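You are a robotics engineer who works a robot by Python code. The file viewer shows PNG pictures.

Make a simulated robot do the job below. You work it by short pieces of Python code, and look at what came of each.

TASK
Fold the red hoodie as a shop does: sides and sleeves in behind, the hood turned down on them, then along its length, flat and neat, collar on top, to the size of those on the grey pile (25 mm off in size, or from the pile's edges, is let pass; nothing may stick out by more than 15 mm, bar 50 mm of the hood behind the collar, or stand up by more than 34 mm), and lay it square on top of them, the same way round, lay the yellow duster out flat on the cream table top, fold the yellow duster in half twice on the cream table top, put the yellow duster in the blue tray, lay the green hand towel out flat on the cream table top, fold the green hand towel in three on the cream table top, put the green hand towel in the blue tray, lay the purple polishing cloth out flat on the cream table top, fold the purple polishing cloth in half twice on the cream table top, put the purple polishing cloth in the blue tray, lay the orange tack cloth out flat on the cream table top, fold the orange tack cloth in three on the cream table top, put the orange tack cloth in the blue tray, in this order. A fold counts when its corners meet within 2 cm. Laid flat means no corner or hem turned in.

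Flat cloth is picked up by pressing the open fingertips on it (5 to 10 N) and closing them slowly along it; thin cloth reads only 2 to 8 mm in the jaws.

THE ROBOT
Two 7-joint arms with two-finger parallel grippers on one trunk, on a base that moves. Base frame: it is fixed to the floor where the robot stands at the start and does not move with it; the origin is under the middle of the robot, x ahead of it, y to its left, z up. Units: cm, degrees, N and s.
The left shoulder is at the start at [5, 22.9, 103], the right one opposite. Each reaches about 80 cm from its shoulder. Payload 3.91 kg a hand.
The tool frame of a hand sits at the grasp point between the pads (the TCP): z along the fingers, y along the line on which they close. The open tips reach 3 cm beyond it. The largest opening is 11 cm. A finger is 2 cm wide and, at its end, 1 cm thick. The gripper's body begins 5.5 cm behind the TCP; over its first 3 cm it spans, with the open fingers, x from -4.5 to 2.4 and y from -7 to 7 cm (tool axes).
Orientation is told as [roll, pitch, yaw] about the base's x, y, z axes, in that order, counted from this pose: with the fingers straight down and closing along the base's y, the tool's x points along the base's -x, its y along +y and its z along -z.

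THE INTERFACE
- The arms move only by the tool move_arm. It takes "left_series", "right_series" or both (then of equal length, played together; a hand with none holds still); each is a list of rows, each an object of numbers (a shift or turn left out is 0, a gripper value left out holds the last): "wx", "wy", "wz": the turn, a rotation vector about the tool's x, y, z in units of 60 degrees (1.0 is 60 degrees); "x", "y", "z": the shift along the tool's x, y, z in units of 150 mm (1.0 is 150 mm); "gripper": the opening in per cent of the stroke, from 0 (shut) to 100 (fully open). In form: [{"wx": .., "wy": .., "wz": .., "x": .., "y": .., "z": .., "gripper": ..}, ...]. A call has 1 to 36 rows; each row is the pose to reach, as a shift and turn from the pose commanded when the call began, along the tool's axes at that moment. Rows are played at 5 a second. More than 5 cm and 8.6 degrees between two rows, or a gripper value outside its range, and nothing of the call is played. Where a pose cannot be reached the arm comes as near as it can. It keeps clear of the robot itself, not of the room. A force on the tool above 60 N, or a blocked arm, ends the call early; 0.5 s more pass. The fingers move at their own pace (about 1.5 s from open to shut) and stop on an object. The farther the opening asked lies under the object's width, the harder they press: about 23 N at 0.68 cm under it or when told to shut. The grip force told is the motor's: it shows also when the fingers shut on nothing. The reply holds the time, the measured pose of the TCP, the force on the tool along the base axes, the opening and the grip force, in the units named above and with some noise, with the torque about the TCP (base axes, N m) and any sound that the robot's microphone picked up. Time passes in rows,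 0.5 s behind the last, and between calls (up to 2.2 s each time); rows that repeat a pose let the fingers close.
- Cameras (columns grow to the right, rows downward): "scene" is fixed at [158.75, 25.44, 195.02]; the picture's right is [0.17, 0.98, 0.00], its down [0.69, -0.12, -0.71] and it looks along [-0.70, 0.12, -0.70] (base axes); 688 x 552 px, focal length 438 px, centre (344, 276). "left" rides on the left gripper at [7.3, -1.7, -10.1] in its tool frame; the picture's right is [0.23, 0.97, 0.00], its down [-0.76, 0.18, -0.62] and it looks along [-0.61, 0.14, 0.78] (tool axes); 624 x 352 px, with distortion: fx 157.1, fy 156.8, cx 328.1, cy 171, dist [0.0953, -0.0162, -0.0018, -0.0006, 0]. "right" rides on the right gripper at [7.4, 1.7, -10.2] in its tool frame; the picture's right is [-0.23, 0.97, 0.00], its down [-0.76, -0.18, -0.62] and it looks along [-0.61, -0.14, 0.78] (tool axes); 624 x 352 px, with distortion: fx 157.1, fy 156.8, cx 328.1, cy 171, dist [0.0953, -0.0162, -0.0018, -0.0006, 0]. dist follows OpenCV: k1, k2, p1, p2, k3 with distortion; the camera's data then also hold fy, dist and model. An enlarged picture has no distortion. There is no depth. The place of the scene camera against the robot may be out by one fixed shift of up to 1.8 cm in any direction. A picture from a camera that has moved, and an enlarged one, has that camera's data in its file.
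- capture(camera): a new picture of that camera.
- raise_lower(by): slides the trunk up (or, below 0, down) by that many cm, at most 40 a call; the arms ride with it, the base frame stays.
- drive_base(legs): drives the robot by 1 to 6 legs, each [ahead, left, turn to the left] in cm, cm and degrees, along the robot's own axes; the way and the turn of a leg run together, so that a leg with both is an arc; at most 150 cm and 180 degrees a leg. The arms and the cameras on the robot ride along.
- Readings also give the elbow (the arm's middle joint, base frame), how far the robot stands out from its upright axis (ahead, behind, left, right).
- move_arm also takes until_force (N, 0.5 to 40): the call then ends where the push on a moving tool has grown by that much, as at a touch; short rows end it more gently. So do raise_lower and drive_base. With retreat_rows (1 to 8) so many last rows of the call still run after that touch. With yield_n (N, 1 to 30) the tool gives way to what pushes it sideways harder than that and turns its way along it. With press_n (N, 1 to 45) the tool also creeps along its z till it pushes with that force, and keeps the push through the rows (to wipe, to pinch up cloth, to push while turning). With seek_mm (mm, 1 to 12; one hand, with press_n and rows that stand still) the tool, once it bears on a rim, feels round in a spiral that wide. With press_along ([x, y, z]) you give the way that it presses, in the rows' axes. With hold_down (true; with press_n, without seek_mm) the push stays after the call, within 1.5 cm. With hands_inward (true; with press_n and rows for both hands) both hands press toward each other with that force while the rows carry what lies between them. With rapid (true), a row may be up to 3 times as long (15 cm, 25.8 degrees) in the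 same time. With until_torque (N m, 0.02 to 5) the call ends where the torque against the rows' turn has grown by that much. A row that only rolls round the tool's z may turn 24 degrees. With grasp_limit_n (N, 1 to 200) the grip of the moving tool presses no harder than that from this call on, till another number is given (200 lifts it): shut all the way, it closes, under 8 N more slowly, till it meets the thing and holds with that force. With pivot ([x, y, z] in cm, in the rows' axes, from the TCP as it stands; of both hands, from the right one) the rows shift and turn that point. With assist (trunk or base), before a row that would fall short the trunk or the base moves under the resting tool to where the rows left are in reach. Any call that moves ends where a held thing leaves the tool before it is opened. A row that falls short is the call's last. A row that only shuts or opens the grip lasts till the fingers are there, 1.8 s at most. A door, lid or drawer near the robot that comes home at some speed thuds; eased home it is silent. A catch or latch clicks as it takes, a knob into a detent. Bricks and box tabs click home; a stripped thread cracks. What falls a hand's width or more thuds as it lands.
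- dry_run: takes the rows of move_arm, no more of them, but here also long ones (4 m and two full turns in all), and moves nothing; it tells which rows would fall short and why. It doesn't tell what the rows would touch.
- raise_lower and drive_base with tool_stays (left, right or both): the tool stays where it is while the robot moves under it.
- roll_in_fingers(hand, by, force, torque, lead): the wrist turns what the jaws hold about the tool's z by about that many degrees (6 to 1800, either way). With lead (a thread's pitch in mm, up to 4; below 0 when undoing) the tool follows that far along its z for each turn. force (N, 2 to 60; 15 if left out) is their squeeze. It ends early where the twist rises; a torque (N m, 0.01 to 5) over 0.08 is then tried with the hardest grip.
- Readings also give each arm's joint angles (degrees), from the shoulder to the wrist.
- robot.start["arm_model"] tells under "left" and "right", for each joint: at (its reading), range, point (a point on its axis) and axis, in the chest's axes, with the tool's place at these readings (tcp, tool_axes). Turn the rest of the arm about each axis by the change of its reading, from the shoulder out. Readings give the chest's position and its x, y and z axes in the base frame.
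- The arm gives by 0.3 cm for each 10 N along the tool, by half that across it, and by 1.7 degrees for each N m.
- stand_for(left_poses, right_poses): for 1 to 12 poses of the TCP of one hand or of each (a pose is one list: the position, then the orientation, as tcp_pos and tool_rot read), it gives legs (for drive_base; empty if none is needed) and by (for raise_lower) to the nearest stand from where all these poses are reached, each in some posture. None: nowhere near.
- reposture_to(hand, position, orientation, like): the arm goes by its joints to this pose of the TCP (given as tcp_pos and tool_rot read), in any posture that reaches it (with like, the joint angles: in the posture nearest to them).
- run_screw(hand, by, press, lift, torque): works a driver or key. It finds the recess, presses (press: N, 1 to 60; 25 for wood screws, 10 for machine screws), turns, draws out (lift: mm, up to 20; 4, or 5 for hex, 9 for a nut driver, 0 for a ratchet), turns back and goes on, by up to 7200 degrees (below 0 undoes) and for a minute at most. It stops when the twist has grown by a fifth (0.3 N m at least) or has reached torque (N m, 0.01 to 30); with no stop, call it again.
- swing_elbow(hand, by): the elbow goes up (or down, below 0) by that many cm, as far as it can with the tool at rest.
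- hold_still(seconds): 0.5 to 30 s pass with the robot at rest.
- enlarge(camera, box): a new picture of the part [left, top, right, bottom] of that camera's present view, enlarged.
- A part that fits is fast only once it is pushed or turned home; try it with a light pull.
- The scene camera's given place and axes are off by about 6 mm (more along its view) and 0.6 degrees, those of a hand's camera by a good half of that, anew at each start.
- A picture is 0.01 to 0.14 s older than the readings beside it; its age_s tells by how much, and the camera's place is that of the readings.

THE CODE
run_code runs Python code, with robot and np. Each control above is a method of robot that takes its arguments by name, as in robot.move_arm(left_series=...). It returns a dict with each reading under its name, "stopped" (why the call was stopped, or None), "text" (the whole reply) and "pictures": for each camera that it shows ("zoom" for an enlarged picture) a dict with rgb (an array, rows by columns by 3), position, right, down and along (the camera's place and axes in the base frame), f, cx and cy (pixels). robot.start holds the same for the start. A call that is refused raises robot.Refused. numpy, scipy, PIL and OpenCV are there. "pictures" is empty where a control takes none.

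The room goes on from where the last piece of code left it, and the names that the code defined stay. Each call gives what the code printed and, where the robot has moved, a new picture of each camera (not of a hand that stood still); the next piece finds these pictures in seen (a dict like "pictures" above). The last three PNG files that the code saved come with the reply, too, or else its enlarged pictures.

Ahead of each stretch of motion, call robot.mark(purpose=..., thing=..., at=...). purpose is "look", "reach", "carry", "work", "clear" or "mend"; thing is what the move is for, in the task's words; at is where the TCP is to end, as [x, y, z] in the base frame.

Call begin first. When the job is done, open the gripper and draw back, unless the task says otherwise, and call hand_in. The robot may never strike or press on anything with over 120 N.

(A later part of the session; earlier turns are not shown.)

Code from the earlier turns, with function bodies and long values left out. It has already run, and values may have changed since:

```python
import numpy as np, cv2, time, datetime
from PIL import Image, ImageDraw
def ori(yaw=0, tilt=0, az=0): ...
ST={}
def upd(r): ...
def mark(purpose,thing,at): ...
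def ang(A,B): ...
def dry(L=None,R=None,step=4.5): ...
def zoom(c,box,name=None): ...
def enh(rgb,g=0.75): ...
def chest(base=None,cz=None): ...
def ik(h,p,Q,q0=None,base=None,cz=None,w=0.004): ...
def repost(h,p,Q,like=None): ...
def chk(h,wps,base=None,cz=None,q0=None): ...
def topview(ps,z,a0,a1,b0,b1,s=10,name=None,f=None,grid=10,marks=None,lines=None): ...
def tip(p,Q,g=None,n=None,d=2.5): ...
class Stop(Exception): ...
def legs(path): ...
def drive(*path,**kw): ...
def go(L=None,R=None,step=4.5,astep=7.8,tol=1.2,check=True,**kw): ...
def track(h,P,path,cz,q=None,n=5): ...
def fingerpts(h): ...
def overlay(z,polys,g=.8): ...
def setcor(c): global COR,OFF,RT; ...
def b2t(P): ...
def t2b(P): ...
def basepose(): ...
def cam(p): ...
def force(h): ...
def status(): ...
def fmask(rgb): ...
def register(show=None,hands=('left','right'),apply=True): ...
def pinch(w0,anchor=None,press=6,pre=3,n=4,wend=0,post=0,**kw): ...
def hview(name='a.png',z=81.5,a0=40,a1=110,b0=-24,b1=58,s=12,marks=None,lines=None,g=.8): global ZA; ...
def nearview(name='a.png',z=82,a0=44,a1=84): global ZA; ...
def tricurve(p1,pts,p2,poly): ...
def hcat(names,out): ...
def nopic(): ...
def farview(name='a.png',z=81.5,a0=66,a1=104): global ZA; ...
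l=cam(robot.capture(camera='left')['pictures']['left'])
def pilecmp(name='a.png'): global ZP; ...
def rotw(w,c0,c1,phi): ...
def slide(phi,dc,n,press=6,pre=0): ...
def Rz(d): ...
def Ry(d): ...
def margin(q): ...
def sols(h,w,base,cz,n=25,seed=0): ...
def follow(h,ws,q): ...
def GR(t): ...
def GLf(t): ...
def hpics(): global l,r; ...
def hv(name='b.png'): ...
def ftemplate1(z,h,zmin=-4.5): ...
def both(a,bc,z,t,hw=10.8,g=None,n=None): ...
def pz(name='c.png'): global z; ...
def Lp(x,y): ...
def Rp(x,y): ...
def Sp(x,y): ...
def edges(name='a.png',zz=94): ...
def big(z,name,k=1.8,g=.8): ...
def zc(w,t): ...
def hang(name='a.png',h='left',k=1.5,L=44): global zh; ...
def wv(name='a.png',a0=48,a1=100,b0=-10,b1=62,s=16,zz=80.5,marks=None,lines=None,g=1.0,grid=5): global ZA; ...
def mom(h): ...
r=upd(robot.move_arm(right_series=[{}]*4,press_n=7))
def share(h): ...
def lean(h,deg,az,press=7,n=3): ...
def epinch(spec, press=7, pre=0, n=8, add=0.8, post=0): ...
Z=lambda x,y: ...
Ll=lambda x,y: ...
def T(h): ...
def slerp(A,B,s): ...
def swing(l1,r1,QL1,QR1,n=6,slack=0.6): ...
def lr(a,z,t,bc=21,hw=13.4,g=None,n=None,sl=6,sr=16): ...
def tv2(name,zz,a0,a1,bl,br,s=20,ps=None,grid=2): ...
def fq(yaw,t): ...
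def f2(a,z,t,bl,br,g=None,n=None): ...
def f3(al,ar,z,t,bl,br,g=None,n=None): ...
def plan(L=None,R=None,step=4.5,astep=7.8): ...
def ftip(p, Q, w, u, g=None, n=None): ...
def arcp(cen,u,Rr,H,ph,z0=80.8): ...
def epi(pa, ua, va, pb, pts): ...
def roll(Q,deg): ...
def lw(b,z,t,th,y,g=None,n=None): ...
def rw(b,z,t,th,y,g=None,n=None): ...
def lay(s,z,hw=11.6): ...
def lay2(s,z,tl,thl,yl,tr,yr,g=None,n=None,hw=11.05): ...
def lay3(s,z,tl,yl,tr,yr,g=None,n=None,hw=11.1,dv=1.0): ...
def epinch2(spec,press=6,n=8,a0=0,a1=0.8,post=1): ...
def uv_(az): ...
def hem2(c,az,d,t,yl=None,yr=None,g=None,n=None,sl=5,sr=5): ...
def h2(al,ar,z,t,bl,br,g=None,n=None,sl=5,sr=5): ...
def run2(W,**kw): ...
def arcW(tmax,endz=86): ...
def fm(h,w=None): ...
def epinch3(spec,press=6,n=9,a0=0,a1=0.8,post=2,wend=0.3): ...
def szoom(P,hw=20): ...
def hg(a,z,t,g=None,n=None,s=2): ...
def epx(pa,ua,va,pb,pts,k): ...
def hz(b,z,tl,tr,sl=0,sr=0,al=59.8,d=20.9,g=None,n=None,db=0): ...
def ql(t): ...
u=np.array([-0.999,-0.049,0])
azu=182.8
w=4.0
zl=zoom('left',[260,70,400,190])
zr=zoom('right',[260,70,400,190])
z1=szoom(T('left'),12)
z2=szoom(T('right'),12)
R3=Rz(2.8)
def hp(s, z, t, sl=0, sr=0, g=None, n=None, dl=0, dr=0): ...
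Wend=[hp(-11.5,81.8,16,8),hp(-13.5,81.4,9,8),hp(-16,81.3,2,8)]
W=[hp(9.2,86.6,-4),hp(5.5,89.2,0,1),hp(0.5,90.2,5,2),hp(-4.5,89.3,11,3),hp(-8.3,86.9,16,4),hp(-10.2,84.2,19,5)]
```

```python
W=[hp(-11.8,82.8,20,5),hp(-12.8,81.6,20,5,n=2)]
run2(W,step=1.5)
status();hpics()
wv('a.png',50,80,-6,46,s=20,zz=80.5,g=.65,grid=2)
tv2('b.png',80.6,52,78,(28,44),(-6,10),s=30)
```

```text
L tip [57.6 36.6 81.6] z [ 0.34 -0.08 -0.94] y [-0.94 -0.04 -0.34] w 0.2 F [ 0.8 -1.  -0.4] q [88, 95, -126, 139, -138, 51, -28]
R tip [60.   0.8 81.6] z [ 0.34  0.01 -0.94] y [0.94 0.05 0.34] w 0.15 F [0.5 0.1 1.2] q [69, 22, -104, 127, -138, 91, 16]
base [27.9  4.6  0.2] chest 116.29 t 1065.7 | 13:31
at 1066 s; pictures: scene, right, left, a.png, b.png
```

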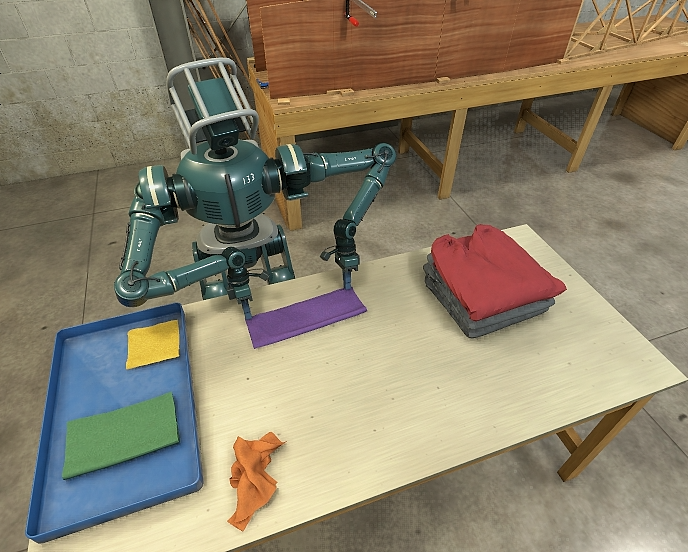

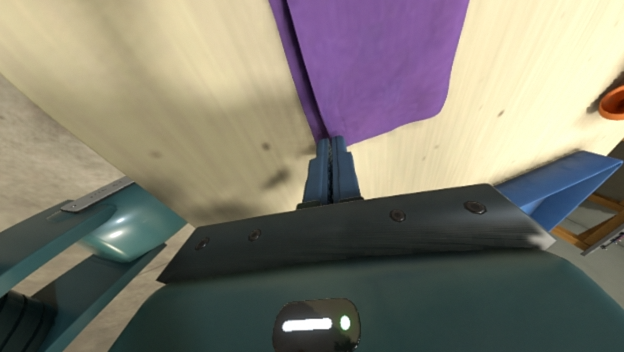

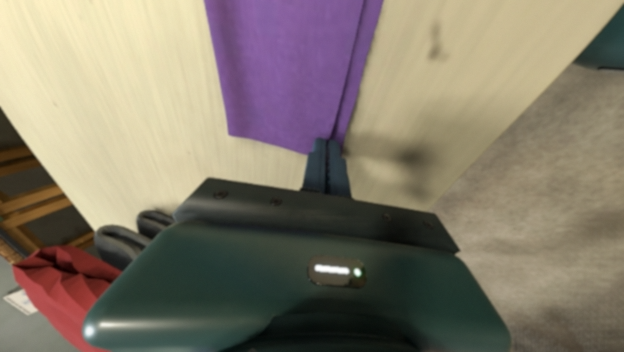

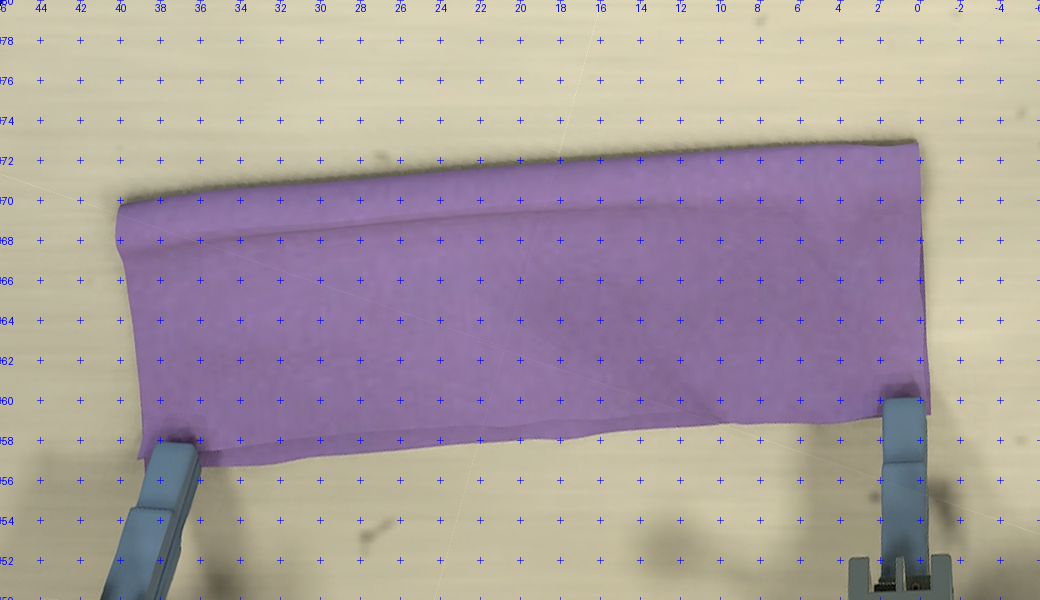

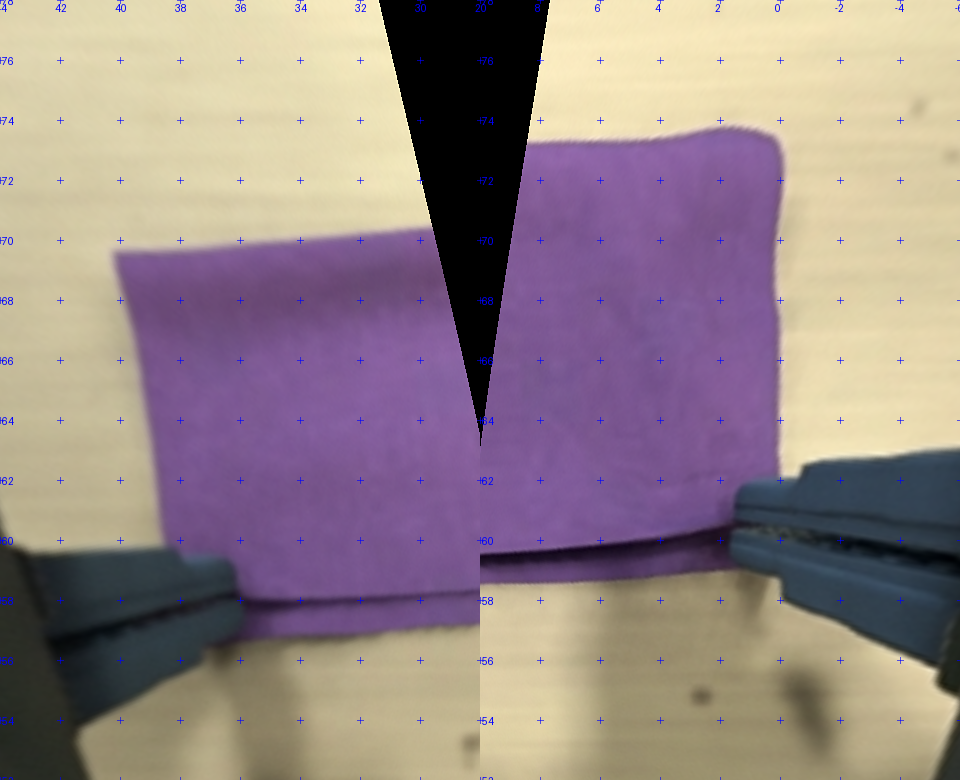

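```python
W=[hp(-13.6,81.55,20,5,n=2)]
Wend=[hp(-13.7,81.7,19,5,g=1.6,n=2),hp(-15.3,81.5,11,5,g=1.6,n=2),hp(-17,81.6,4,5,g=1.6,n=2),hp(-16,87,0,3,g=3)]
print(dry(L=[x[0] for x in W+Wend],R=[x[1] for x in W+Wend])['text'])
run2(W,step=1.5)
mark('clear','purple polishing cloth',[57,19,90])
run2(Wend,step=3)
status();hpics()
wv('a.png',50,80,-6,46,s=20,zz=80.5,g=.65,grid=2)
tv2('b.png',80.5,52,78,(28,44),(-6,10),s=30)
```

```text
dry 10 rows: every row is in reach
every row is in reach
L tip [54.4 36.2 87.2] z [ 0.   -0.05 -1.  ] y [-1.   -0.05 -0.  ] w 3.0 F [0.2 0.3 0.1] q [93, 92, -112, 139, -103, 76, -38]
R tip [57.   0.7 87.1] z [ 0. -0. -1.] y [ 1.    0.05 -0.  ] w 2.95 F [ 0.5 -1.   0.1] q [72, 23, -90, 125, -107, 94, 9]
base [27.9  4.6  0.2] chest 116.28 t 1068.7 | 13:31
at 1069 s; pictures: scene, right, left, a.png, b.png
```

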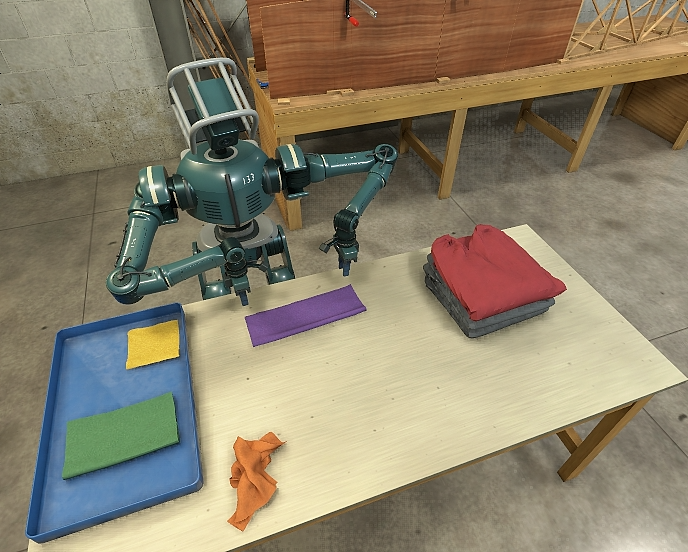

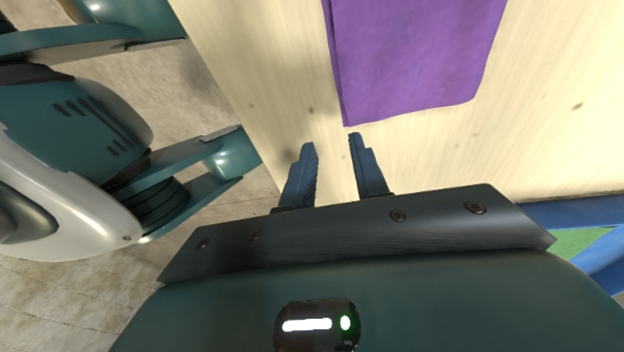

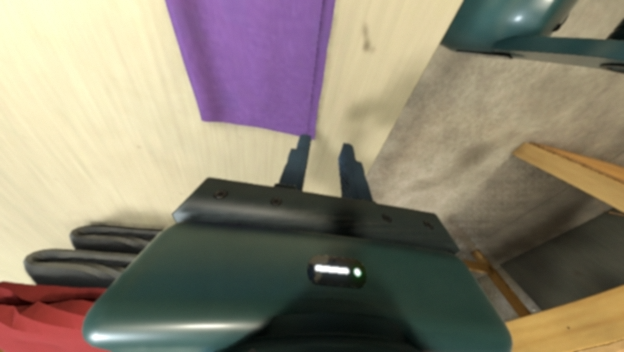

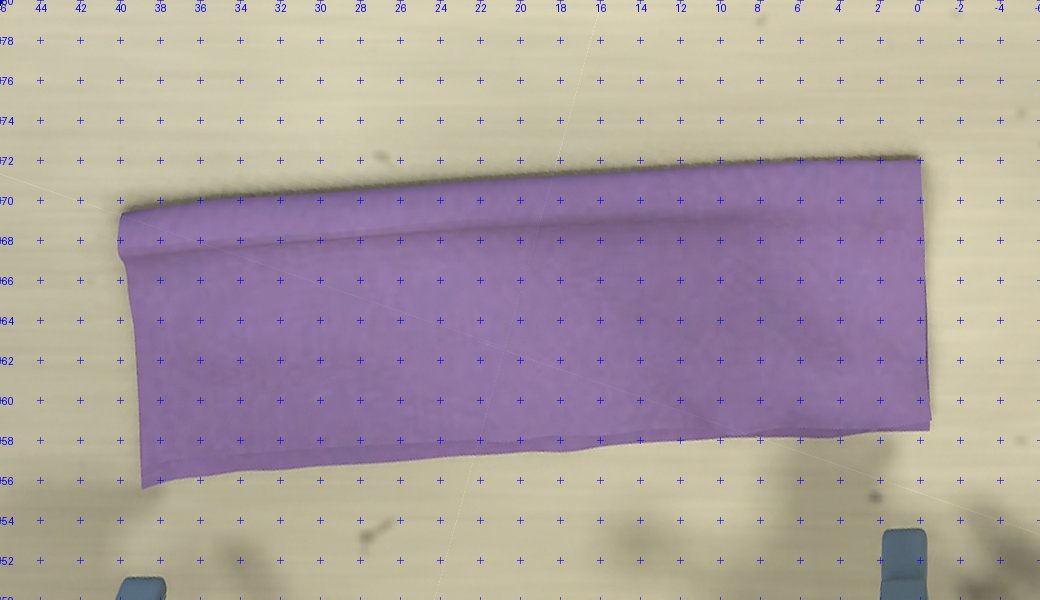

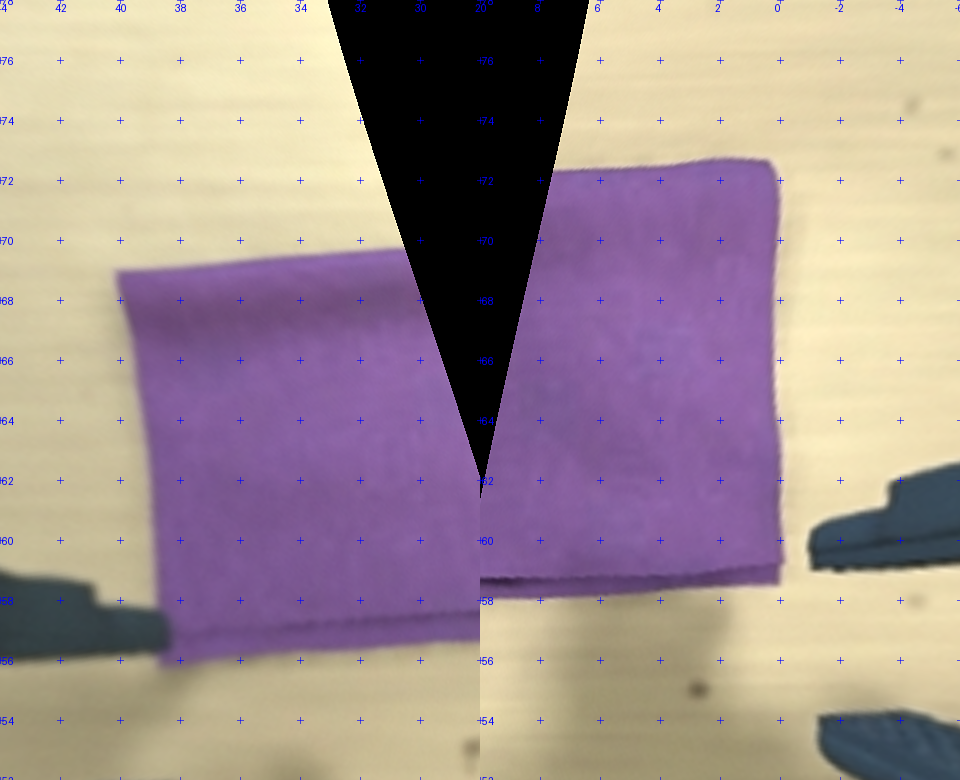

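```python
z1=szoom([65,0,80.5],20);z2=szoom([63,39,80.5],20)
Image.fromarray(np.hstack([enh(z1['rgb'],.55),enh(z2['rgb'],.55)])).save('a.png')
v=np.array([-0.062,0.998,0]);azv=93.55   # along the strip, right end -> left end
w=4.4;bite=2.9
e0=np.array([65.3,0.0,0]);c0=e0+v*(bite-w/2)
QL=ori(3.55,3.8,azv)
Lw=[tip((60,18,93),ori(45,0,0),w),tip((c0[0],c0[1],86),QL,w),tip((c0[0],c0[1],82.2),QL,w)]
Rw=[tip((60,-16,95),ori(-110,0,0),5),tip((66,-24,97),ori(-140,0,0),5),tip((66,-24,97),ori(-140,0,0),5)]
print(dry(L=Lw,R=Rw)['text']);q=chk('left',Lw+[tip((64,20,98),ori(3.5,5,-90)),tip((63,37.5,82),ori(3.5,25,-86.5)),tip((63,42,82),ori(3.5,15,-86.5))]);chk('right',Rw)
print(dry(R=[tip((64,5,92),ori(-176,0,0)),tip((64.3,20.3,81),ori(-176.5,5,93.5))])['text'])
```

```text
dry 14 rows: every row is in reach
every row is in reach
l [60. 18. 96.] [  98   44 -102  132  -90   81  -48] err 0.0 elbow [ 57.  48. 119.]
l [65.  1. 88.] [  88    5 -104   96  -93   80  -85] err 0.0 elbow [ 64.  28. 115.]
l [65.  1. 85.] [  85    4 -107   93  -96   77  -86] err 0.0 elbow [ 64.  28. 113.]
l [ 64.  20. 100.] [ 100   50  -94  125  -82   84 -102] err 0.0 elbow [ 54.  50. 120.]
l [63. 39. 84.] [  80   84 -108  111  -75   53 -161] err 0.0 elbow [ 38.  58. 115.]
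l [63. 43. 84.] [  82   85 -107  110  -85   60 -156] err 0.0 elbow [ 37.  58. 115.]
r [ 60. -16.  98.] [ 80  60 -78 135 -92  96   4] err 0.0 elbow [ 50. -44. 114.]
r [ 66. -24. 100.] [ 82  69 -76 121 -89  97  12] err 0.0 elbow [ 46. -46. 115.]
r [ 66. -24. 100.] [ 82  69 -76 121 -89  97  12] err 0.0 elbow [ 46. -46. 115.]
dry 17 rows: every row is in reach
every row is in reach
at 1069 s; pictures: scene, a.png
```

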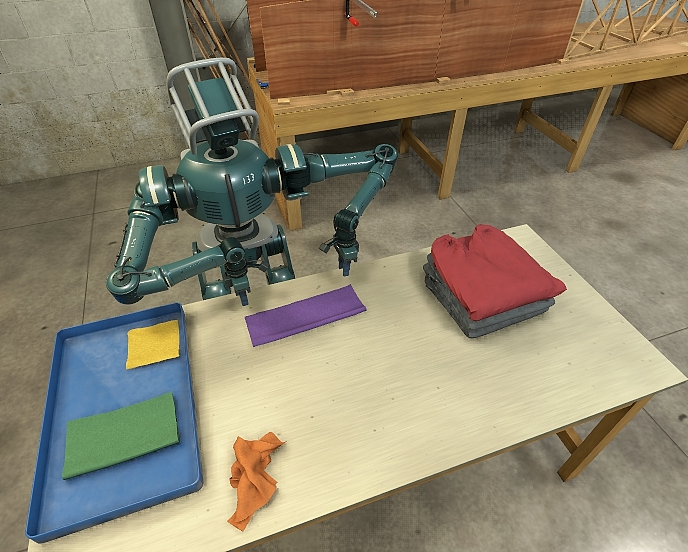

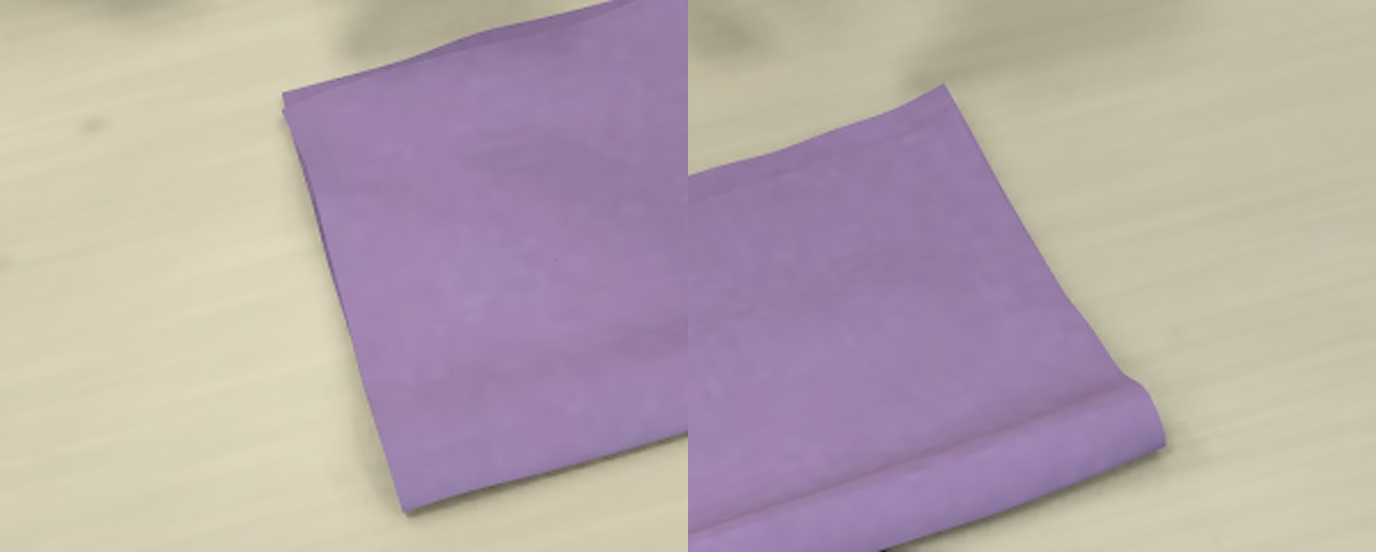

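```python
e0=np.array([64.9,-0.05,0]);c0=e0+v*(bite-w/2)
Lw=[tip((60,20,92),ori(45,0,0),w),tip((c0[0],c0[1],86),QL,w),tip((c0[0],c0[1],82.0),QL,w)]
Rw=[tip((60,-14,94),ori(-115,0,0),5),tip((66,-24,96),ori(-150,0,0),5),tip((66,-24,96),ori(-150,0,0),5)]
mark('reach','purple polishing cloth',[c0[0],c0[1],83.2])
go(L=Lw,R=Rw)
status();hpics();print(np.round(fm('left'),1))
topview([l],80.4,55,75,-7,11,s=42,name='a.png',grid=1,f=lambda x:enh(x,.6))
```

```text
L tip [64.8  0.9 81.8] z [-0.01  0.07 -1.  ] y [-0.06  1.    0.07] w 4.4 F [ 0.6 -0.6 -0.2] q [84, 5, -108, 95, -97, 76, -85]
R tip [ 65.9 -24.   95.9] z [-0.  0. -1.] y [ 0.51 -0.86 -0.  ] w 4.97 F [-0.4  0.6  0.3] q [78, 68, -74, 122, -91, 97, 23]
base [27.9  4.6  0.2] chest 116.24 t 1072.0 | 13:33
[[65.  -1.3 81.1]
 [64.7  3.1 81.4]]
at 1072 s; pictures: scene, right, left, a.png
```

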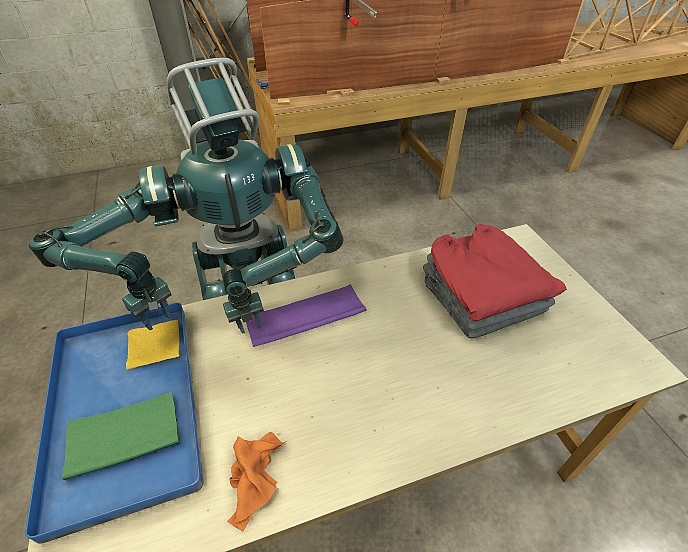

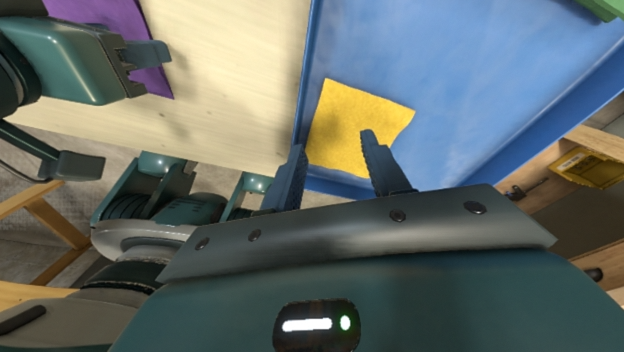

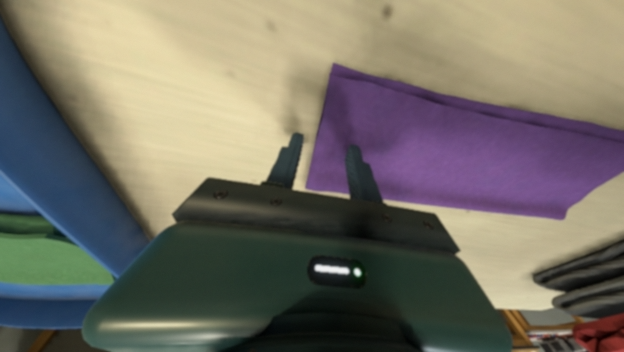

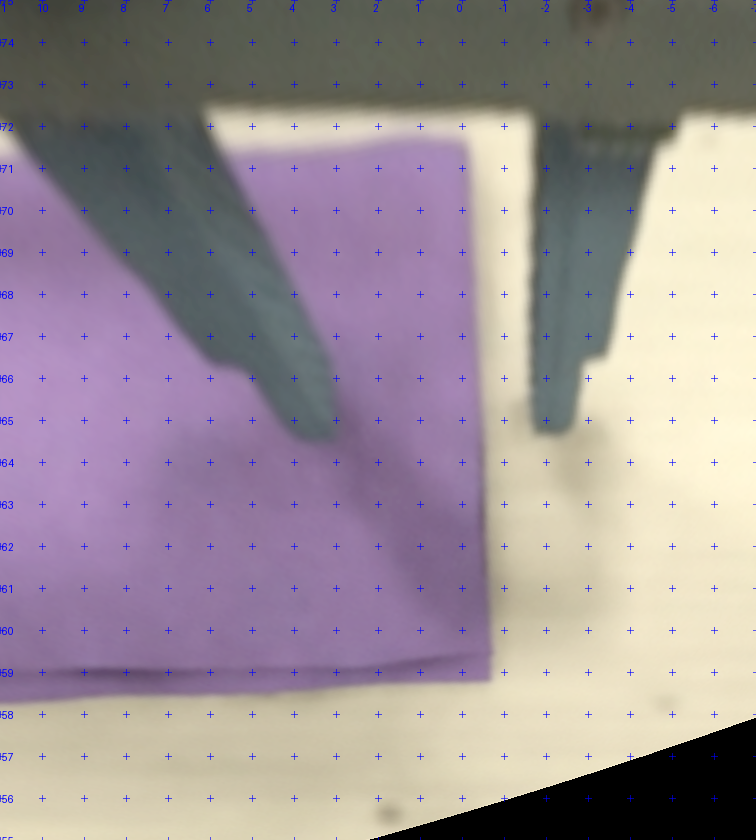

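```python
go(L=[tip((64.85,0.5,81.0),QL,w)],step=1.2)
upd(robot.move_arm(left_series=[{}]*4,press_n=7))
print(share('left'),T('left'))
```

```text
(array([-0.09, -3.31, -0.21]), 7.0) [65.03521337  0.40544132 80.71493318]
at 1074 s; pictures: scene, left
```

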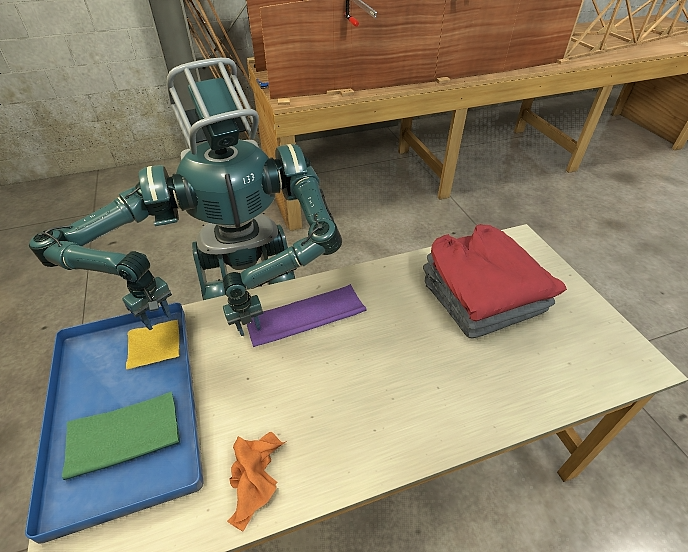

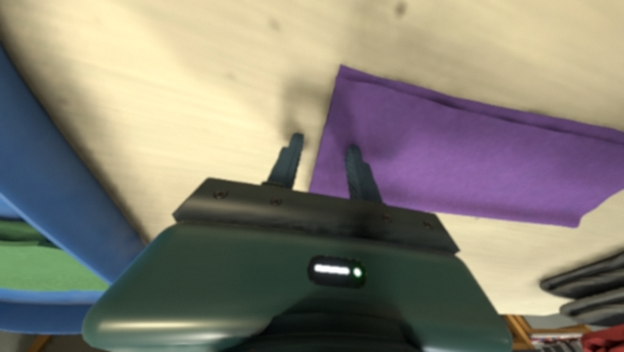

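```python
epinch3({'left':(w,v)},press=7,n=10,a0=-0.8,a1=1.6,post=2,wend=0.3)
status();hpics()
big(zoom('left',[270,70,400,190]),'a.png',1.5,.55)
big(zoom('right',[100,10,230,120]),'b.png',1.5,.55)
```

```text
L tip [64.9  2.4 80.6] z [-0.01  0.09 -1.  ] y [-0.06  0.99  0.09] w 0.46 F [ 0.5 -0.7  6.8] q [84, 6, -109, 95, -98, 76, -85]
R tip [ 65.9 -24.   95.9] z [-0.  0. -1.] y [ 0.51 -0.86 -0.  ] w 4.97 F [ 0.5 -0.3 -0.8] q [78, 68, -74, 122, -91, 97, 23]
base [27.9  4.6  0.2] chest 116.24 t 1076.3 | 13:34
at 1076 s; pictures: scene, left, a.png, b.png
```

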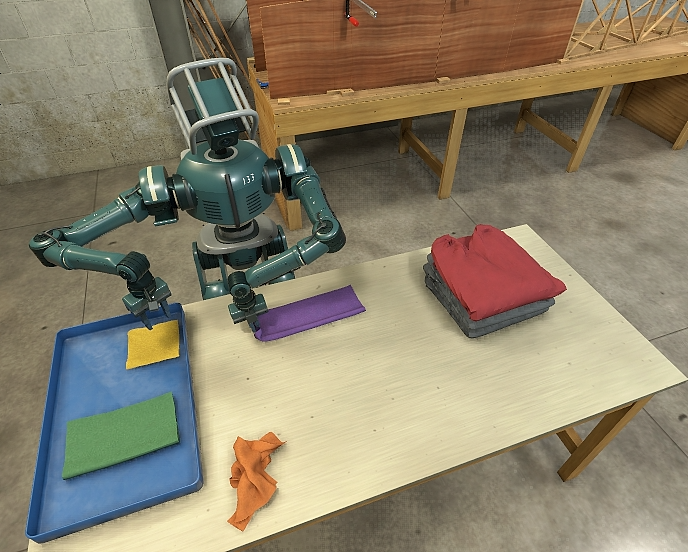

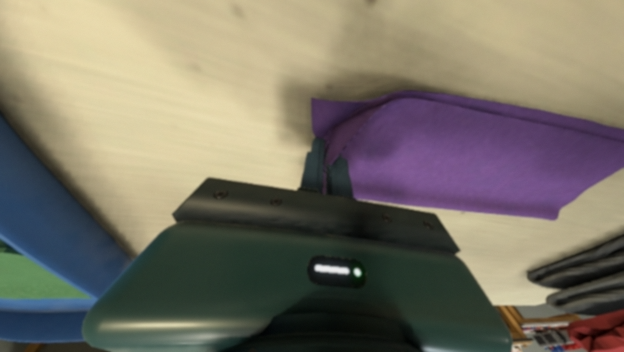

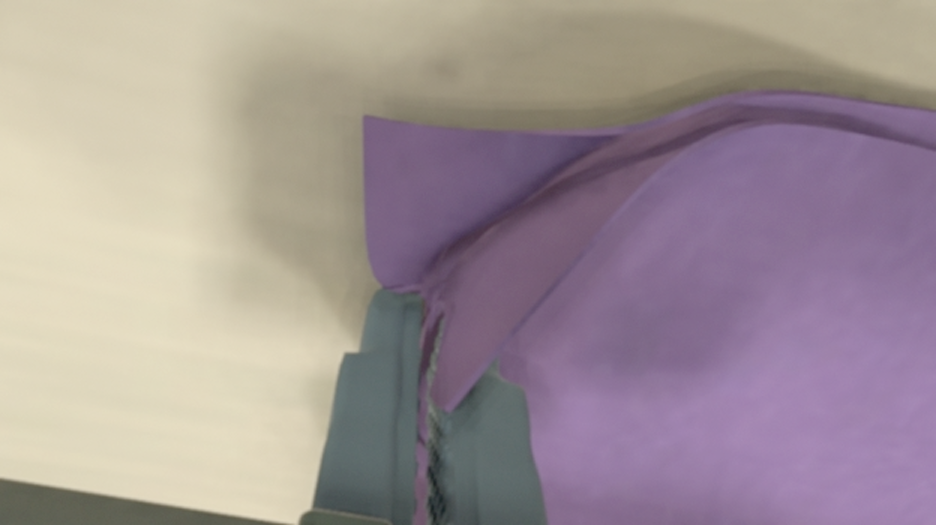

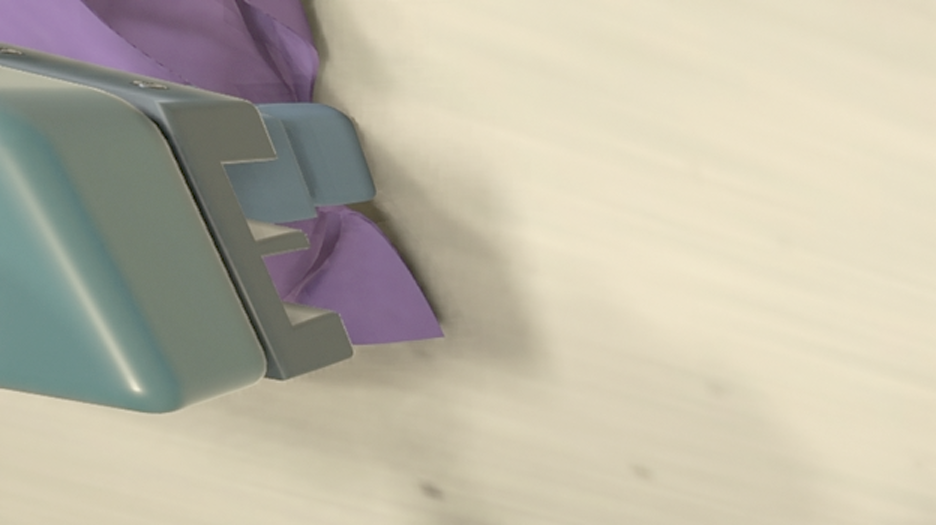

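```python
mark('work','purple polishing cloth',[63,38,84])
f0=np.array([63.85,19.55,0])
def pv(s,z,t,g=None,n=None,da=0):
    p=f0+v*s+np.array([da,0,0])
    return tip((p[0],p[1],z),ori(3.55,t,azv+180),g,n)
go(L=[pv(-16.6,84.5,-5),pv(-13.5,90,-4)],step=2.4)
status();hpics()
big(zoom('left',[230,20,430,190]),'a.png',1.5,.55)
big(r,'b.png',1.7,.55)
big(szoom(T('left')+[0,3,-4],30),'c.png',1.5,.55)
```

```text
L tip [64.5  6.  89.7] z [-0.    0.07 -1.  ] y [-0.06  1.    0.07] w 0.28 F [ 0.1 -0.1 -0.4] q [93, 16, -102, 108, -90, 82, -85]
R tip [ 65.9 -24.   95.9] z [-0.  0. -1.] y [ 0.51 -0.86 -0.  ] w 4.97 F [ 1.1 -0.2 -0.7] q [78, 68, -74, 122, -91, 97, 23]
base [27.9  4.6  0.2] chest 116.23 t 1077.7 | 13:34
at 1078 s; pictures: scene, left, a.png, b.png, c.png
```

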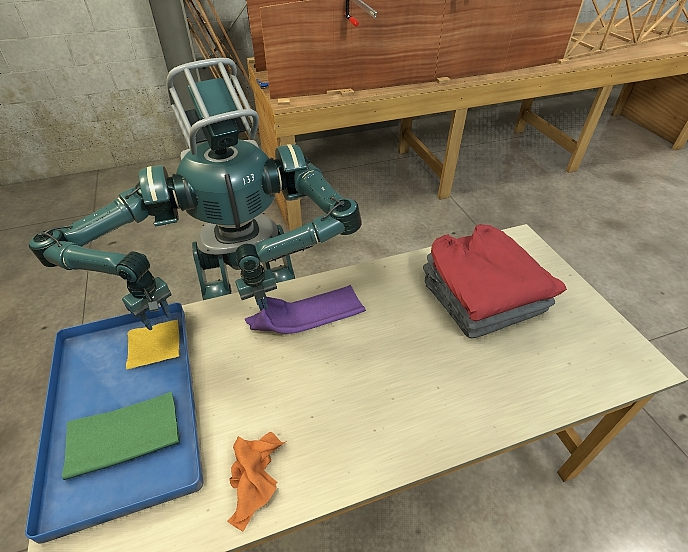

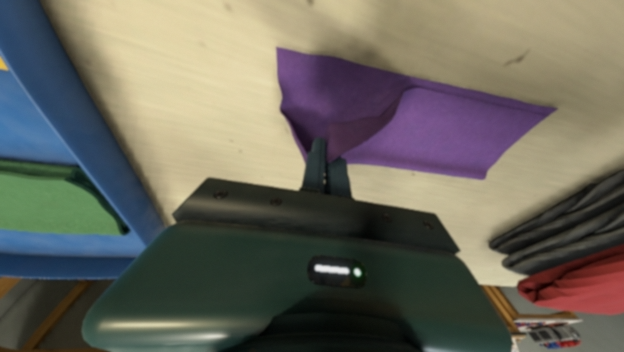

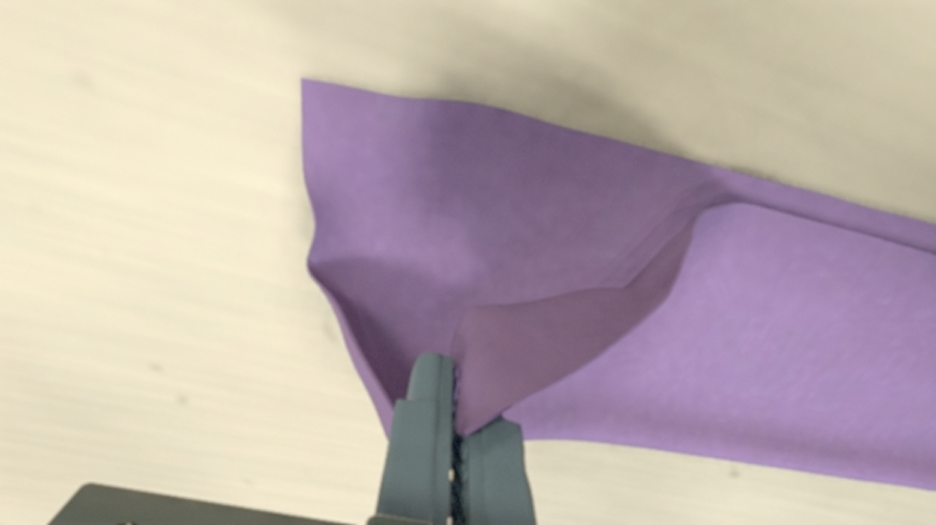

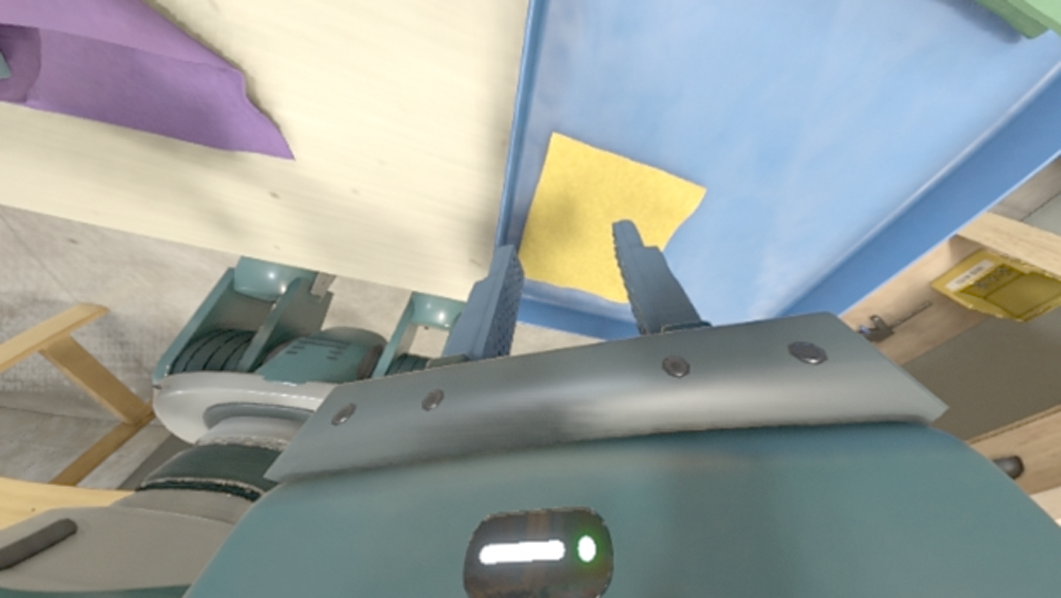

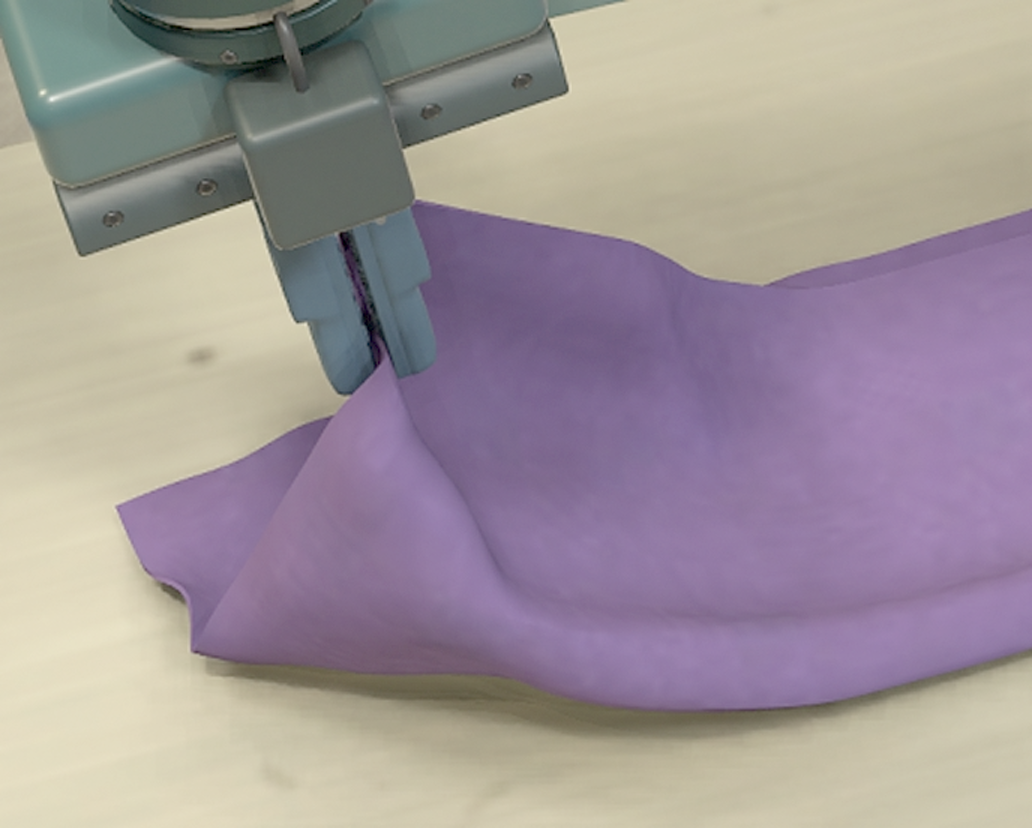

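```python
mark('mend','purple polishing cloth',[65,1.3,84])
Lw=[pv(-16.3,86,-10,da=0.1),pv(-17.7,83.4,-16,da=0.1),pv(-18.5,81.8,-20,da=0.1)]
print(dry(L=Lw+[pv(-22.5,81.4,-6)])['text'])
go(L=Lw,step=2)
status();hpics()
big(zoom('left',[230,20,430,190]),'a.png',1.5,.55)
wv('b.png',52,78,-6,44,s=20,zz=80.5,g=.6,grid=2)
```

```text
dry 6 rows: every row is in reach
every row is in reach
L tip [65.1  1.4 82. ] z [-0.02  0.34 -0.94] y [-0.06  0.94  0.34] w 0.28 F [-0.1  0.  -0.3] q [85, -6, -111, 82, -91, 89, -87]
R tip [ 65.9 -24.   95.9] z [-0.  0. -1.] y [ 0.51 -0.86 -0.  ] w 4.97 F [-0.1 -0.8  0.2] q [78, 68, -74, 122, -91, 97, 23]
base [27.9  4.6  0.2] chest 116.24 t 1079.6 | 13:36
at 1080 s; pictures: scene, left, a.png, b.png
```

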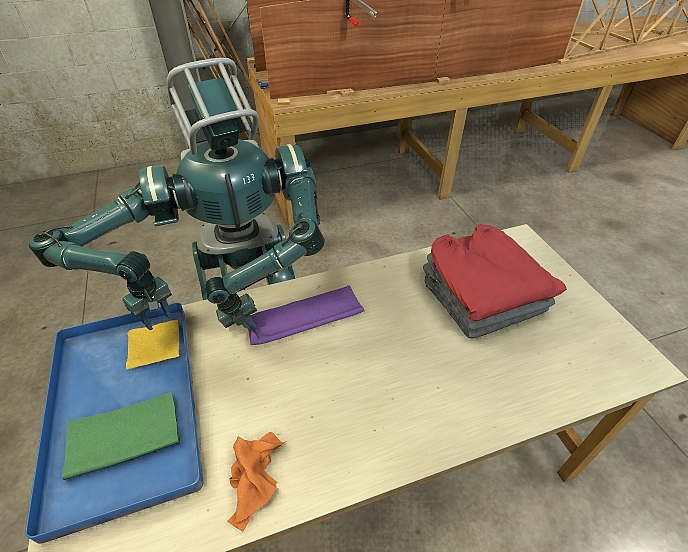

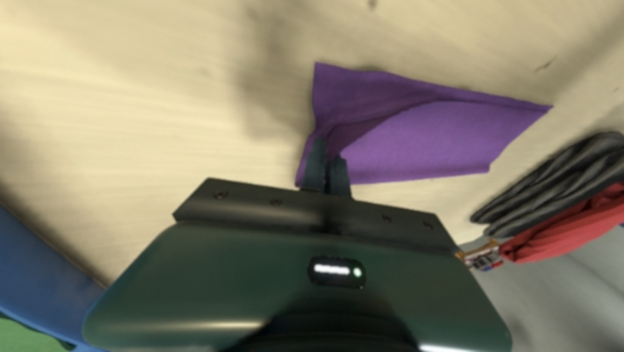

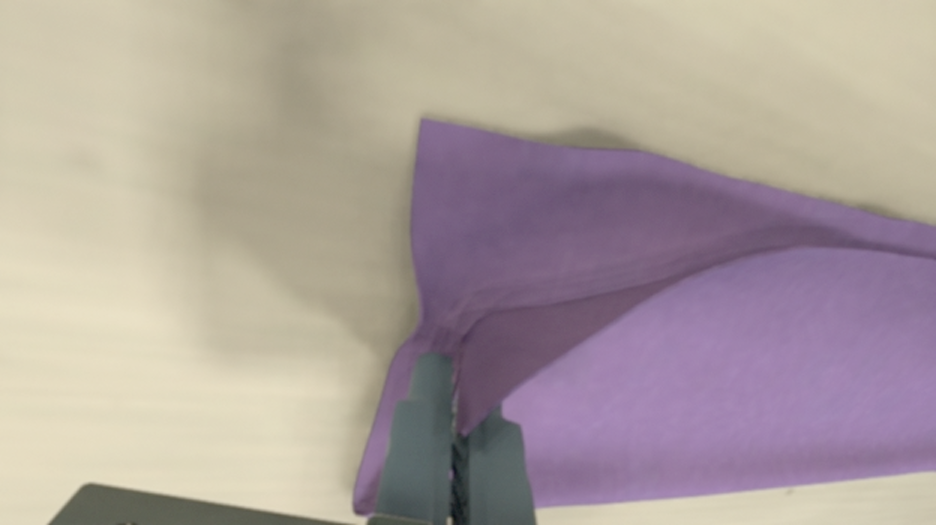

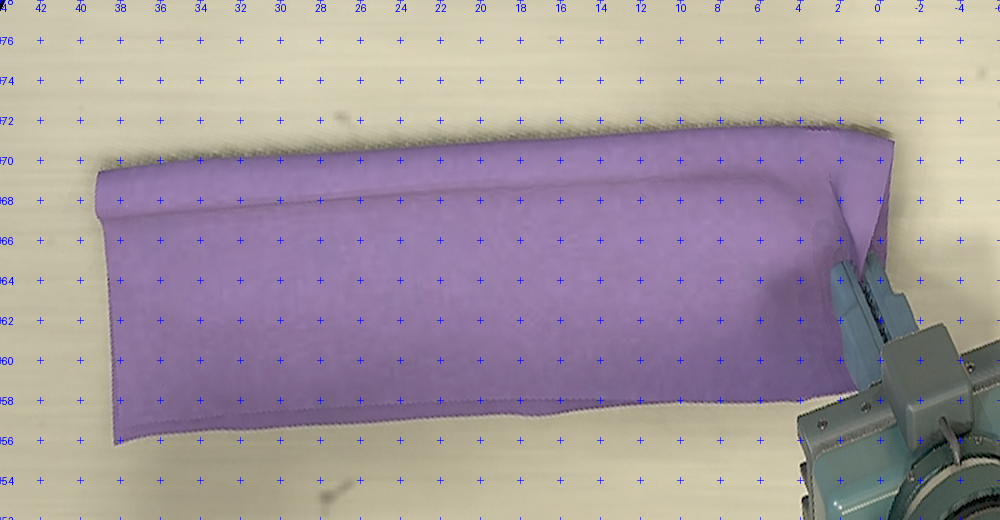

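```python
Lw=[pv(-18.6,82.1,-19,2.2,3,da=0.1),pv(-20.6,81.9,-12,2.2,2,da=0.1),pv(-22.4,82.0,-5,2.2,2,da=0.1),pv(-21.5,85.5,0,3.4,2,da=0.1)]
go(L=Lw,step=2.4)
status();hpics()
topview([l],80.4,54,75,-7,13,s=40,name='a.png',grid=1,f=lambda x:enh(x,.6))
wv('b.png',52,78,-6,44,s=20,zz=80.5,g=.6,grid=2)
```

```text
L tip [65.2 -2.1 85.5] z [ 0.    0.01 -1.  ] y [-0.06  1.    0.01] w 3.38 F [0.2 0.2 0. ] q [87, 3, -103, 94, -94, 77, -85]
R tip [ 65.9 -24.   95.9] z [-0.  0. -1.] y [ 0.51 -0.86 -0.  ] w 4.97 F [ 0.7  0.3 -0.1] q [78, 68, -74, 122, -91, 97, 23]
base [27.9  4.6  0.2] chest 116.23 t 1081.9 | 13:36
at 1082 s; pictures: scene, left, a.png, b.png
```

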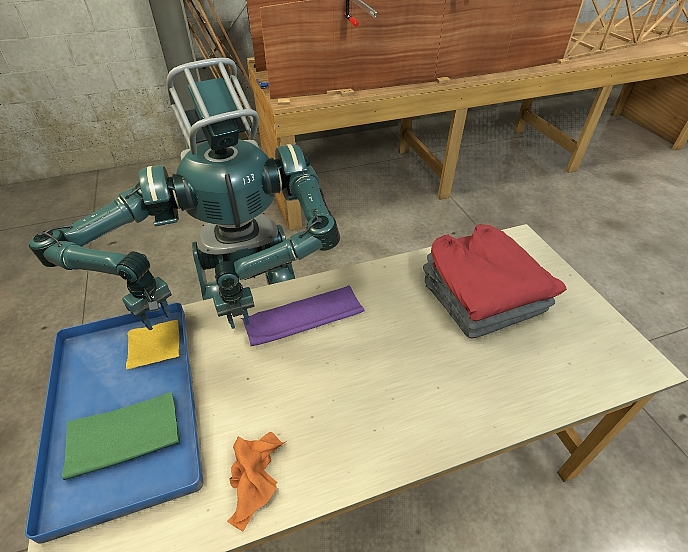

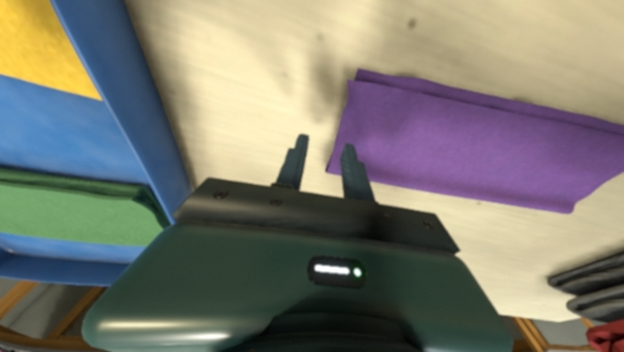

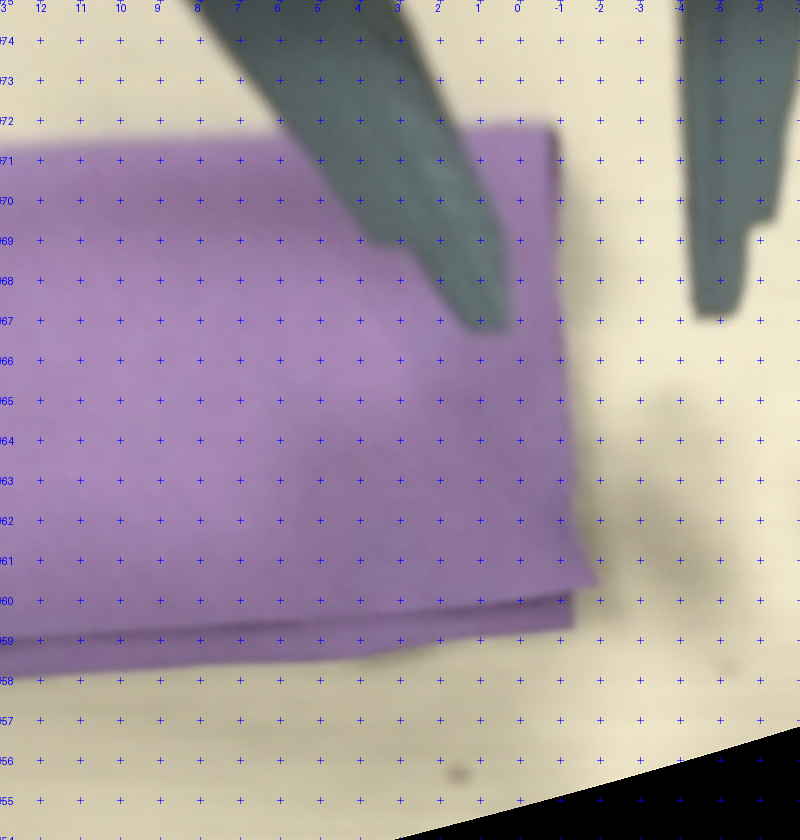

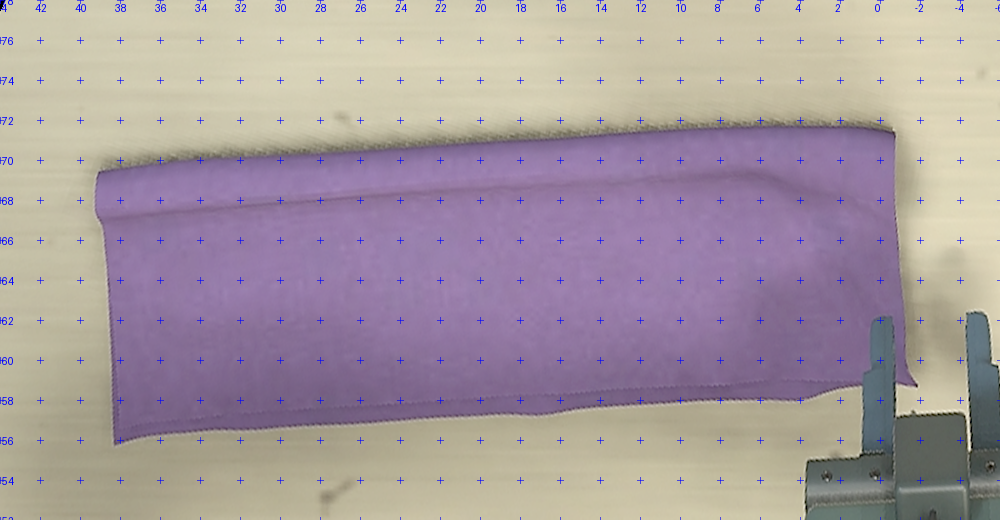

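```python
w=3.4;QL=ori(3.55,0,0)
go(L=[tip((64.8,1.3,83.2),QL,w,2),tip((64.8,1.4,81.2),QL,w,2)],step=2)
upd(robot.move_arm(left_series=[{}]*4,press_n=8))
print(share('left'),T('left'));hpics()
big(zoom('left',[260,50,400,190]),'a.png',1.6,.55)
big(szoom([65,1,81],18),'b.png',1.4,.55)
```

```text
(array([-0.36, -0.07,  0.  ]), 9.9) [64.99417736  1.40795359 80.79001523]
at 1085 s; pictures: scene, left, a.png, b.png
```

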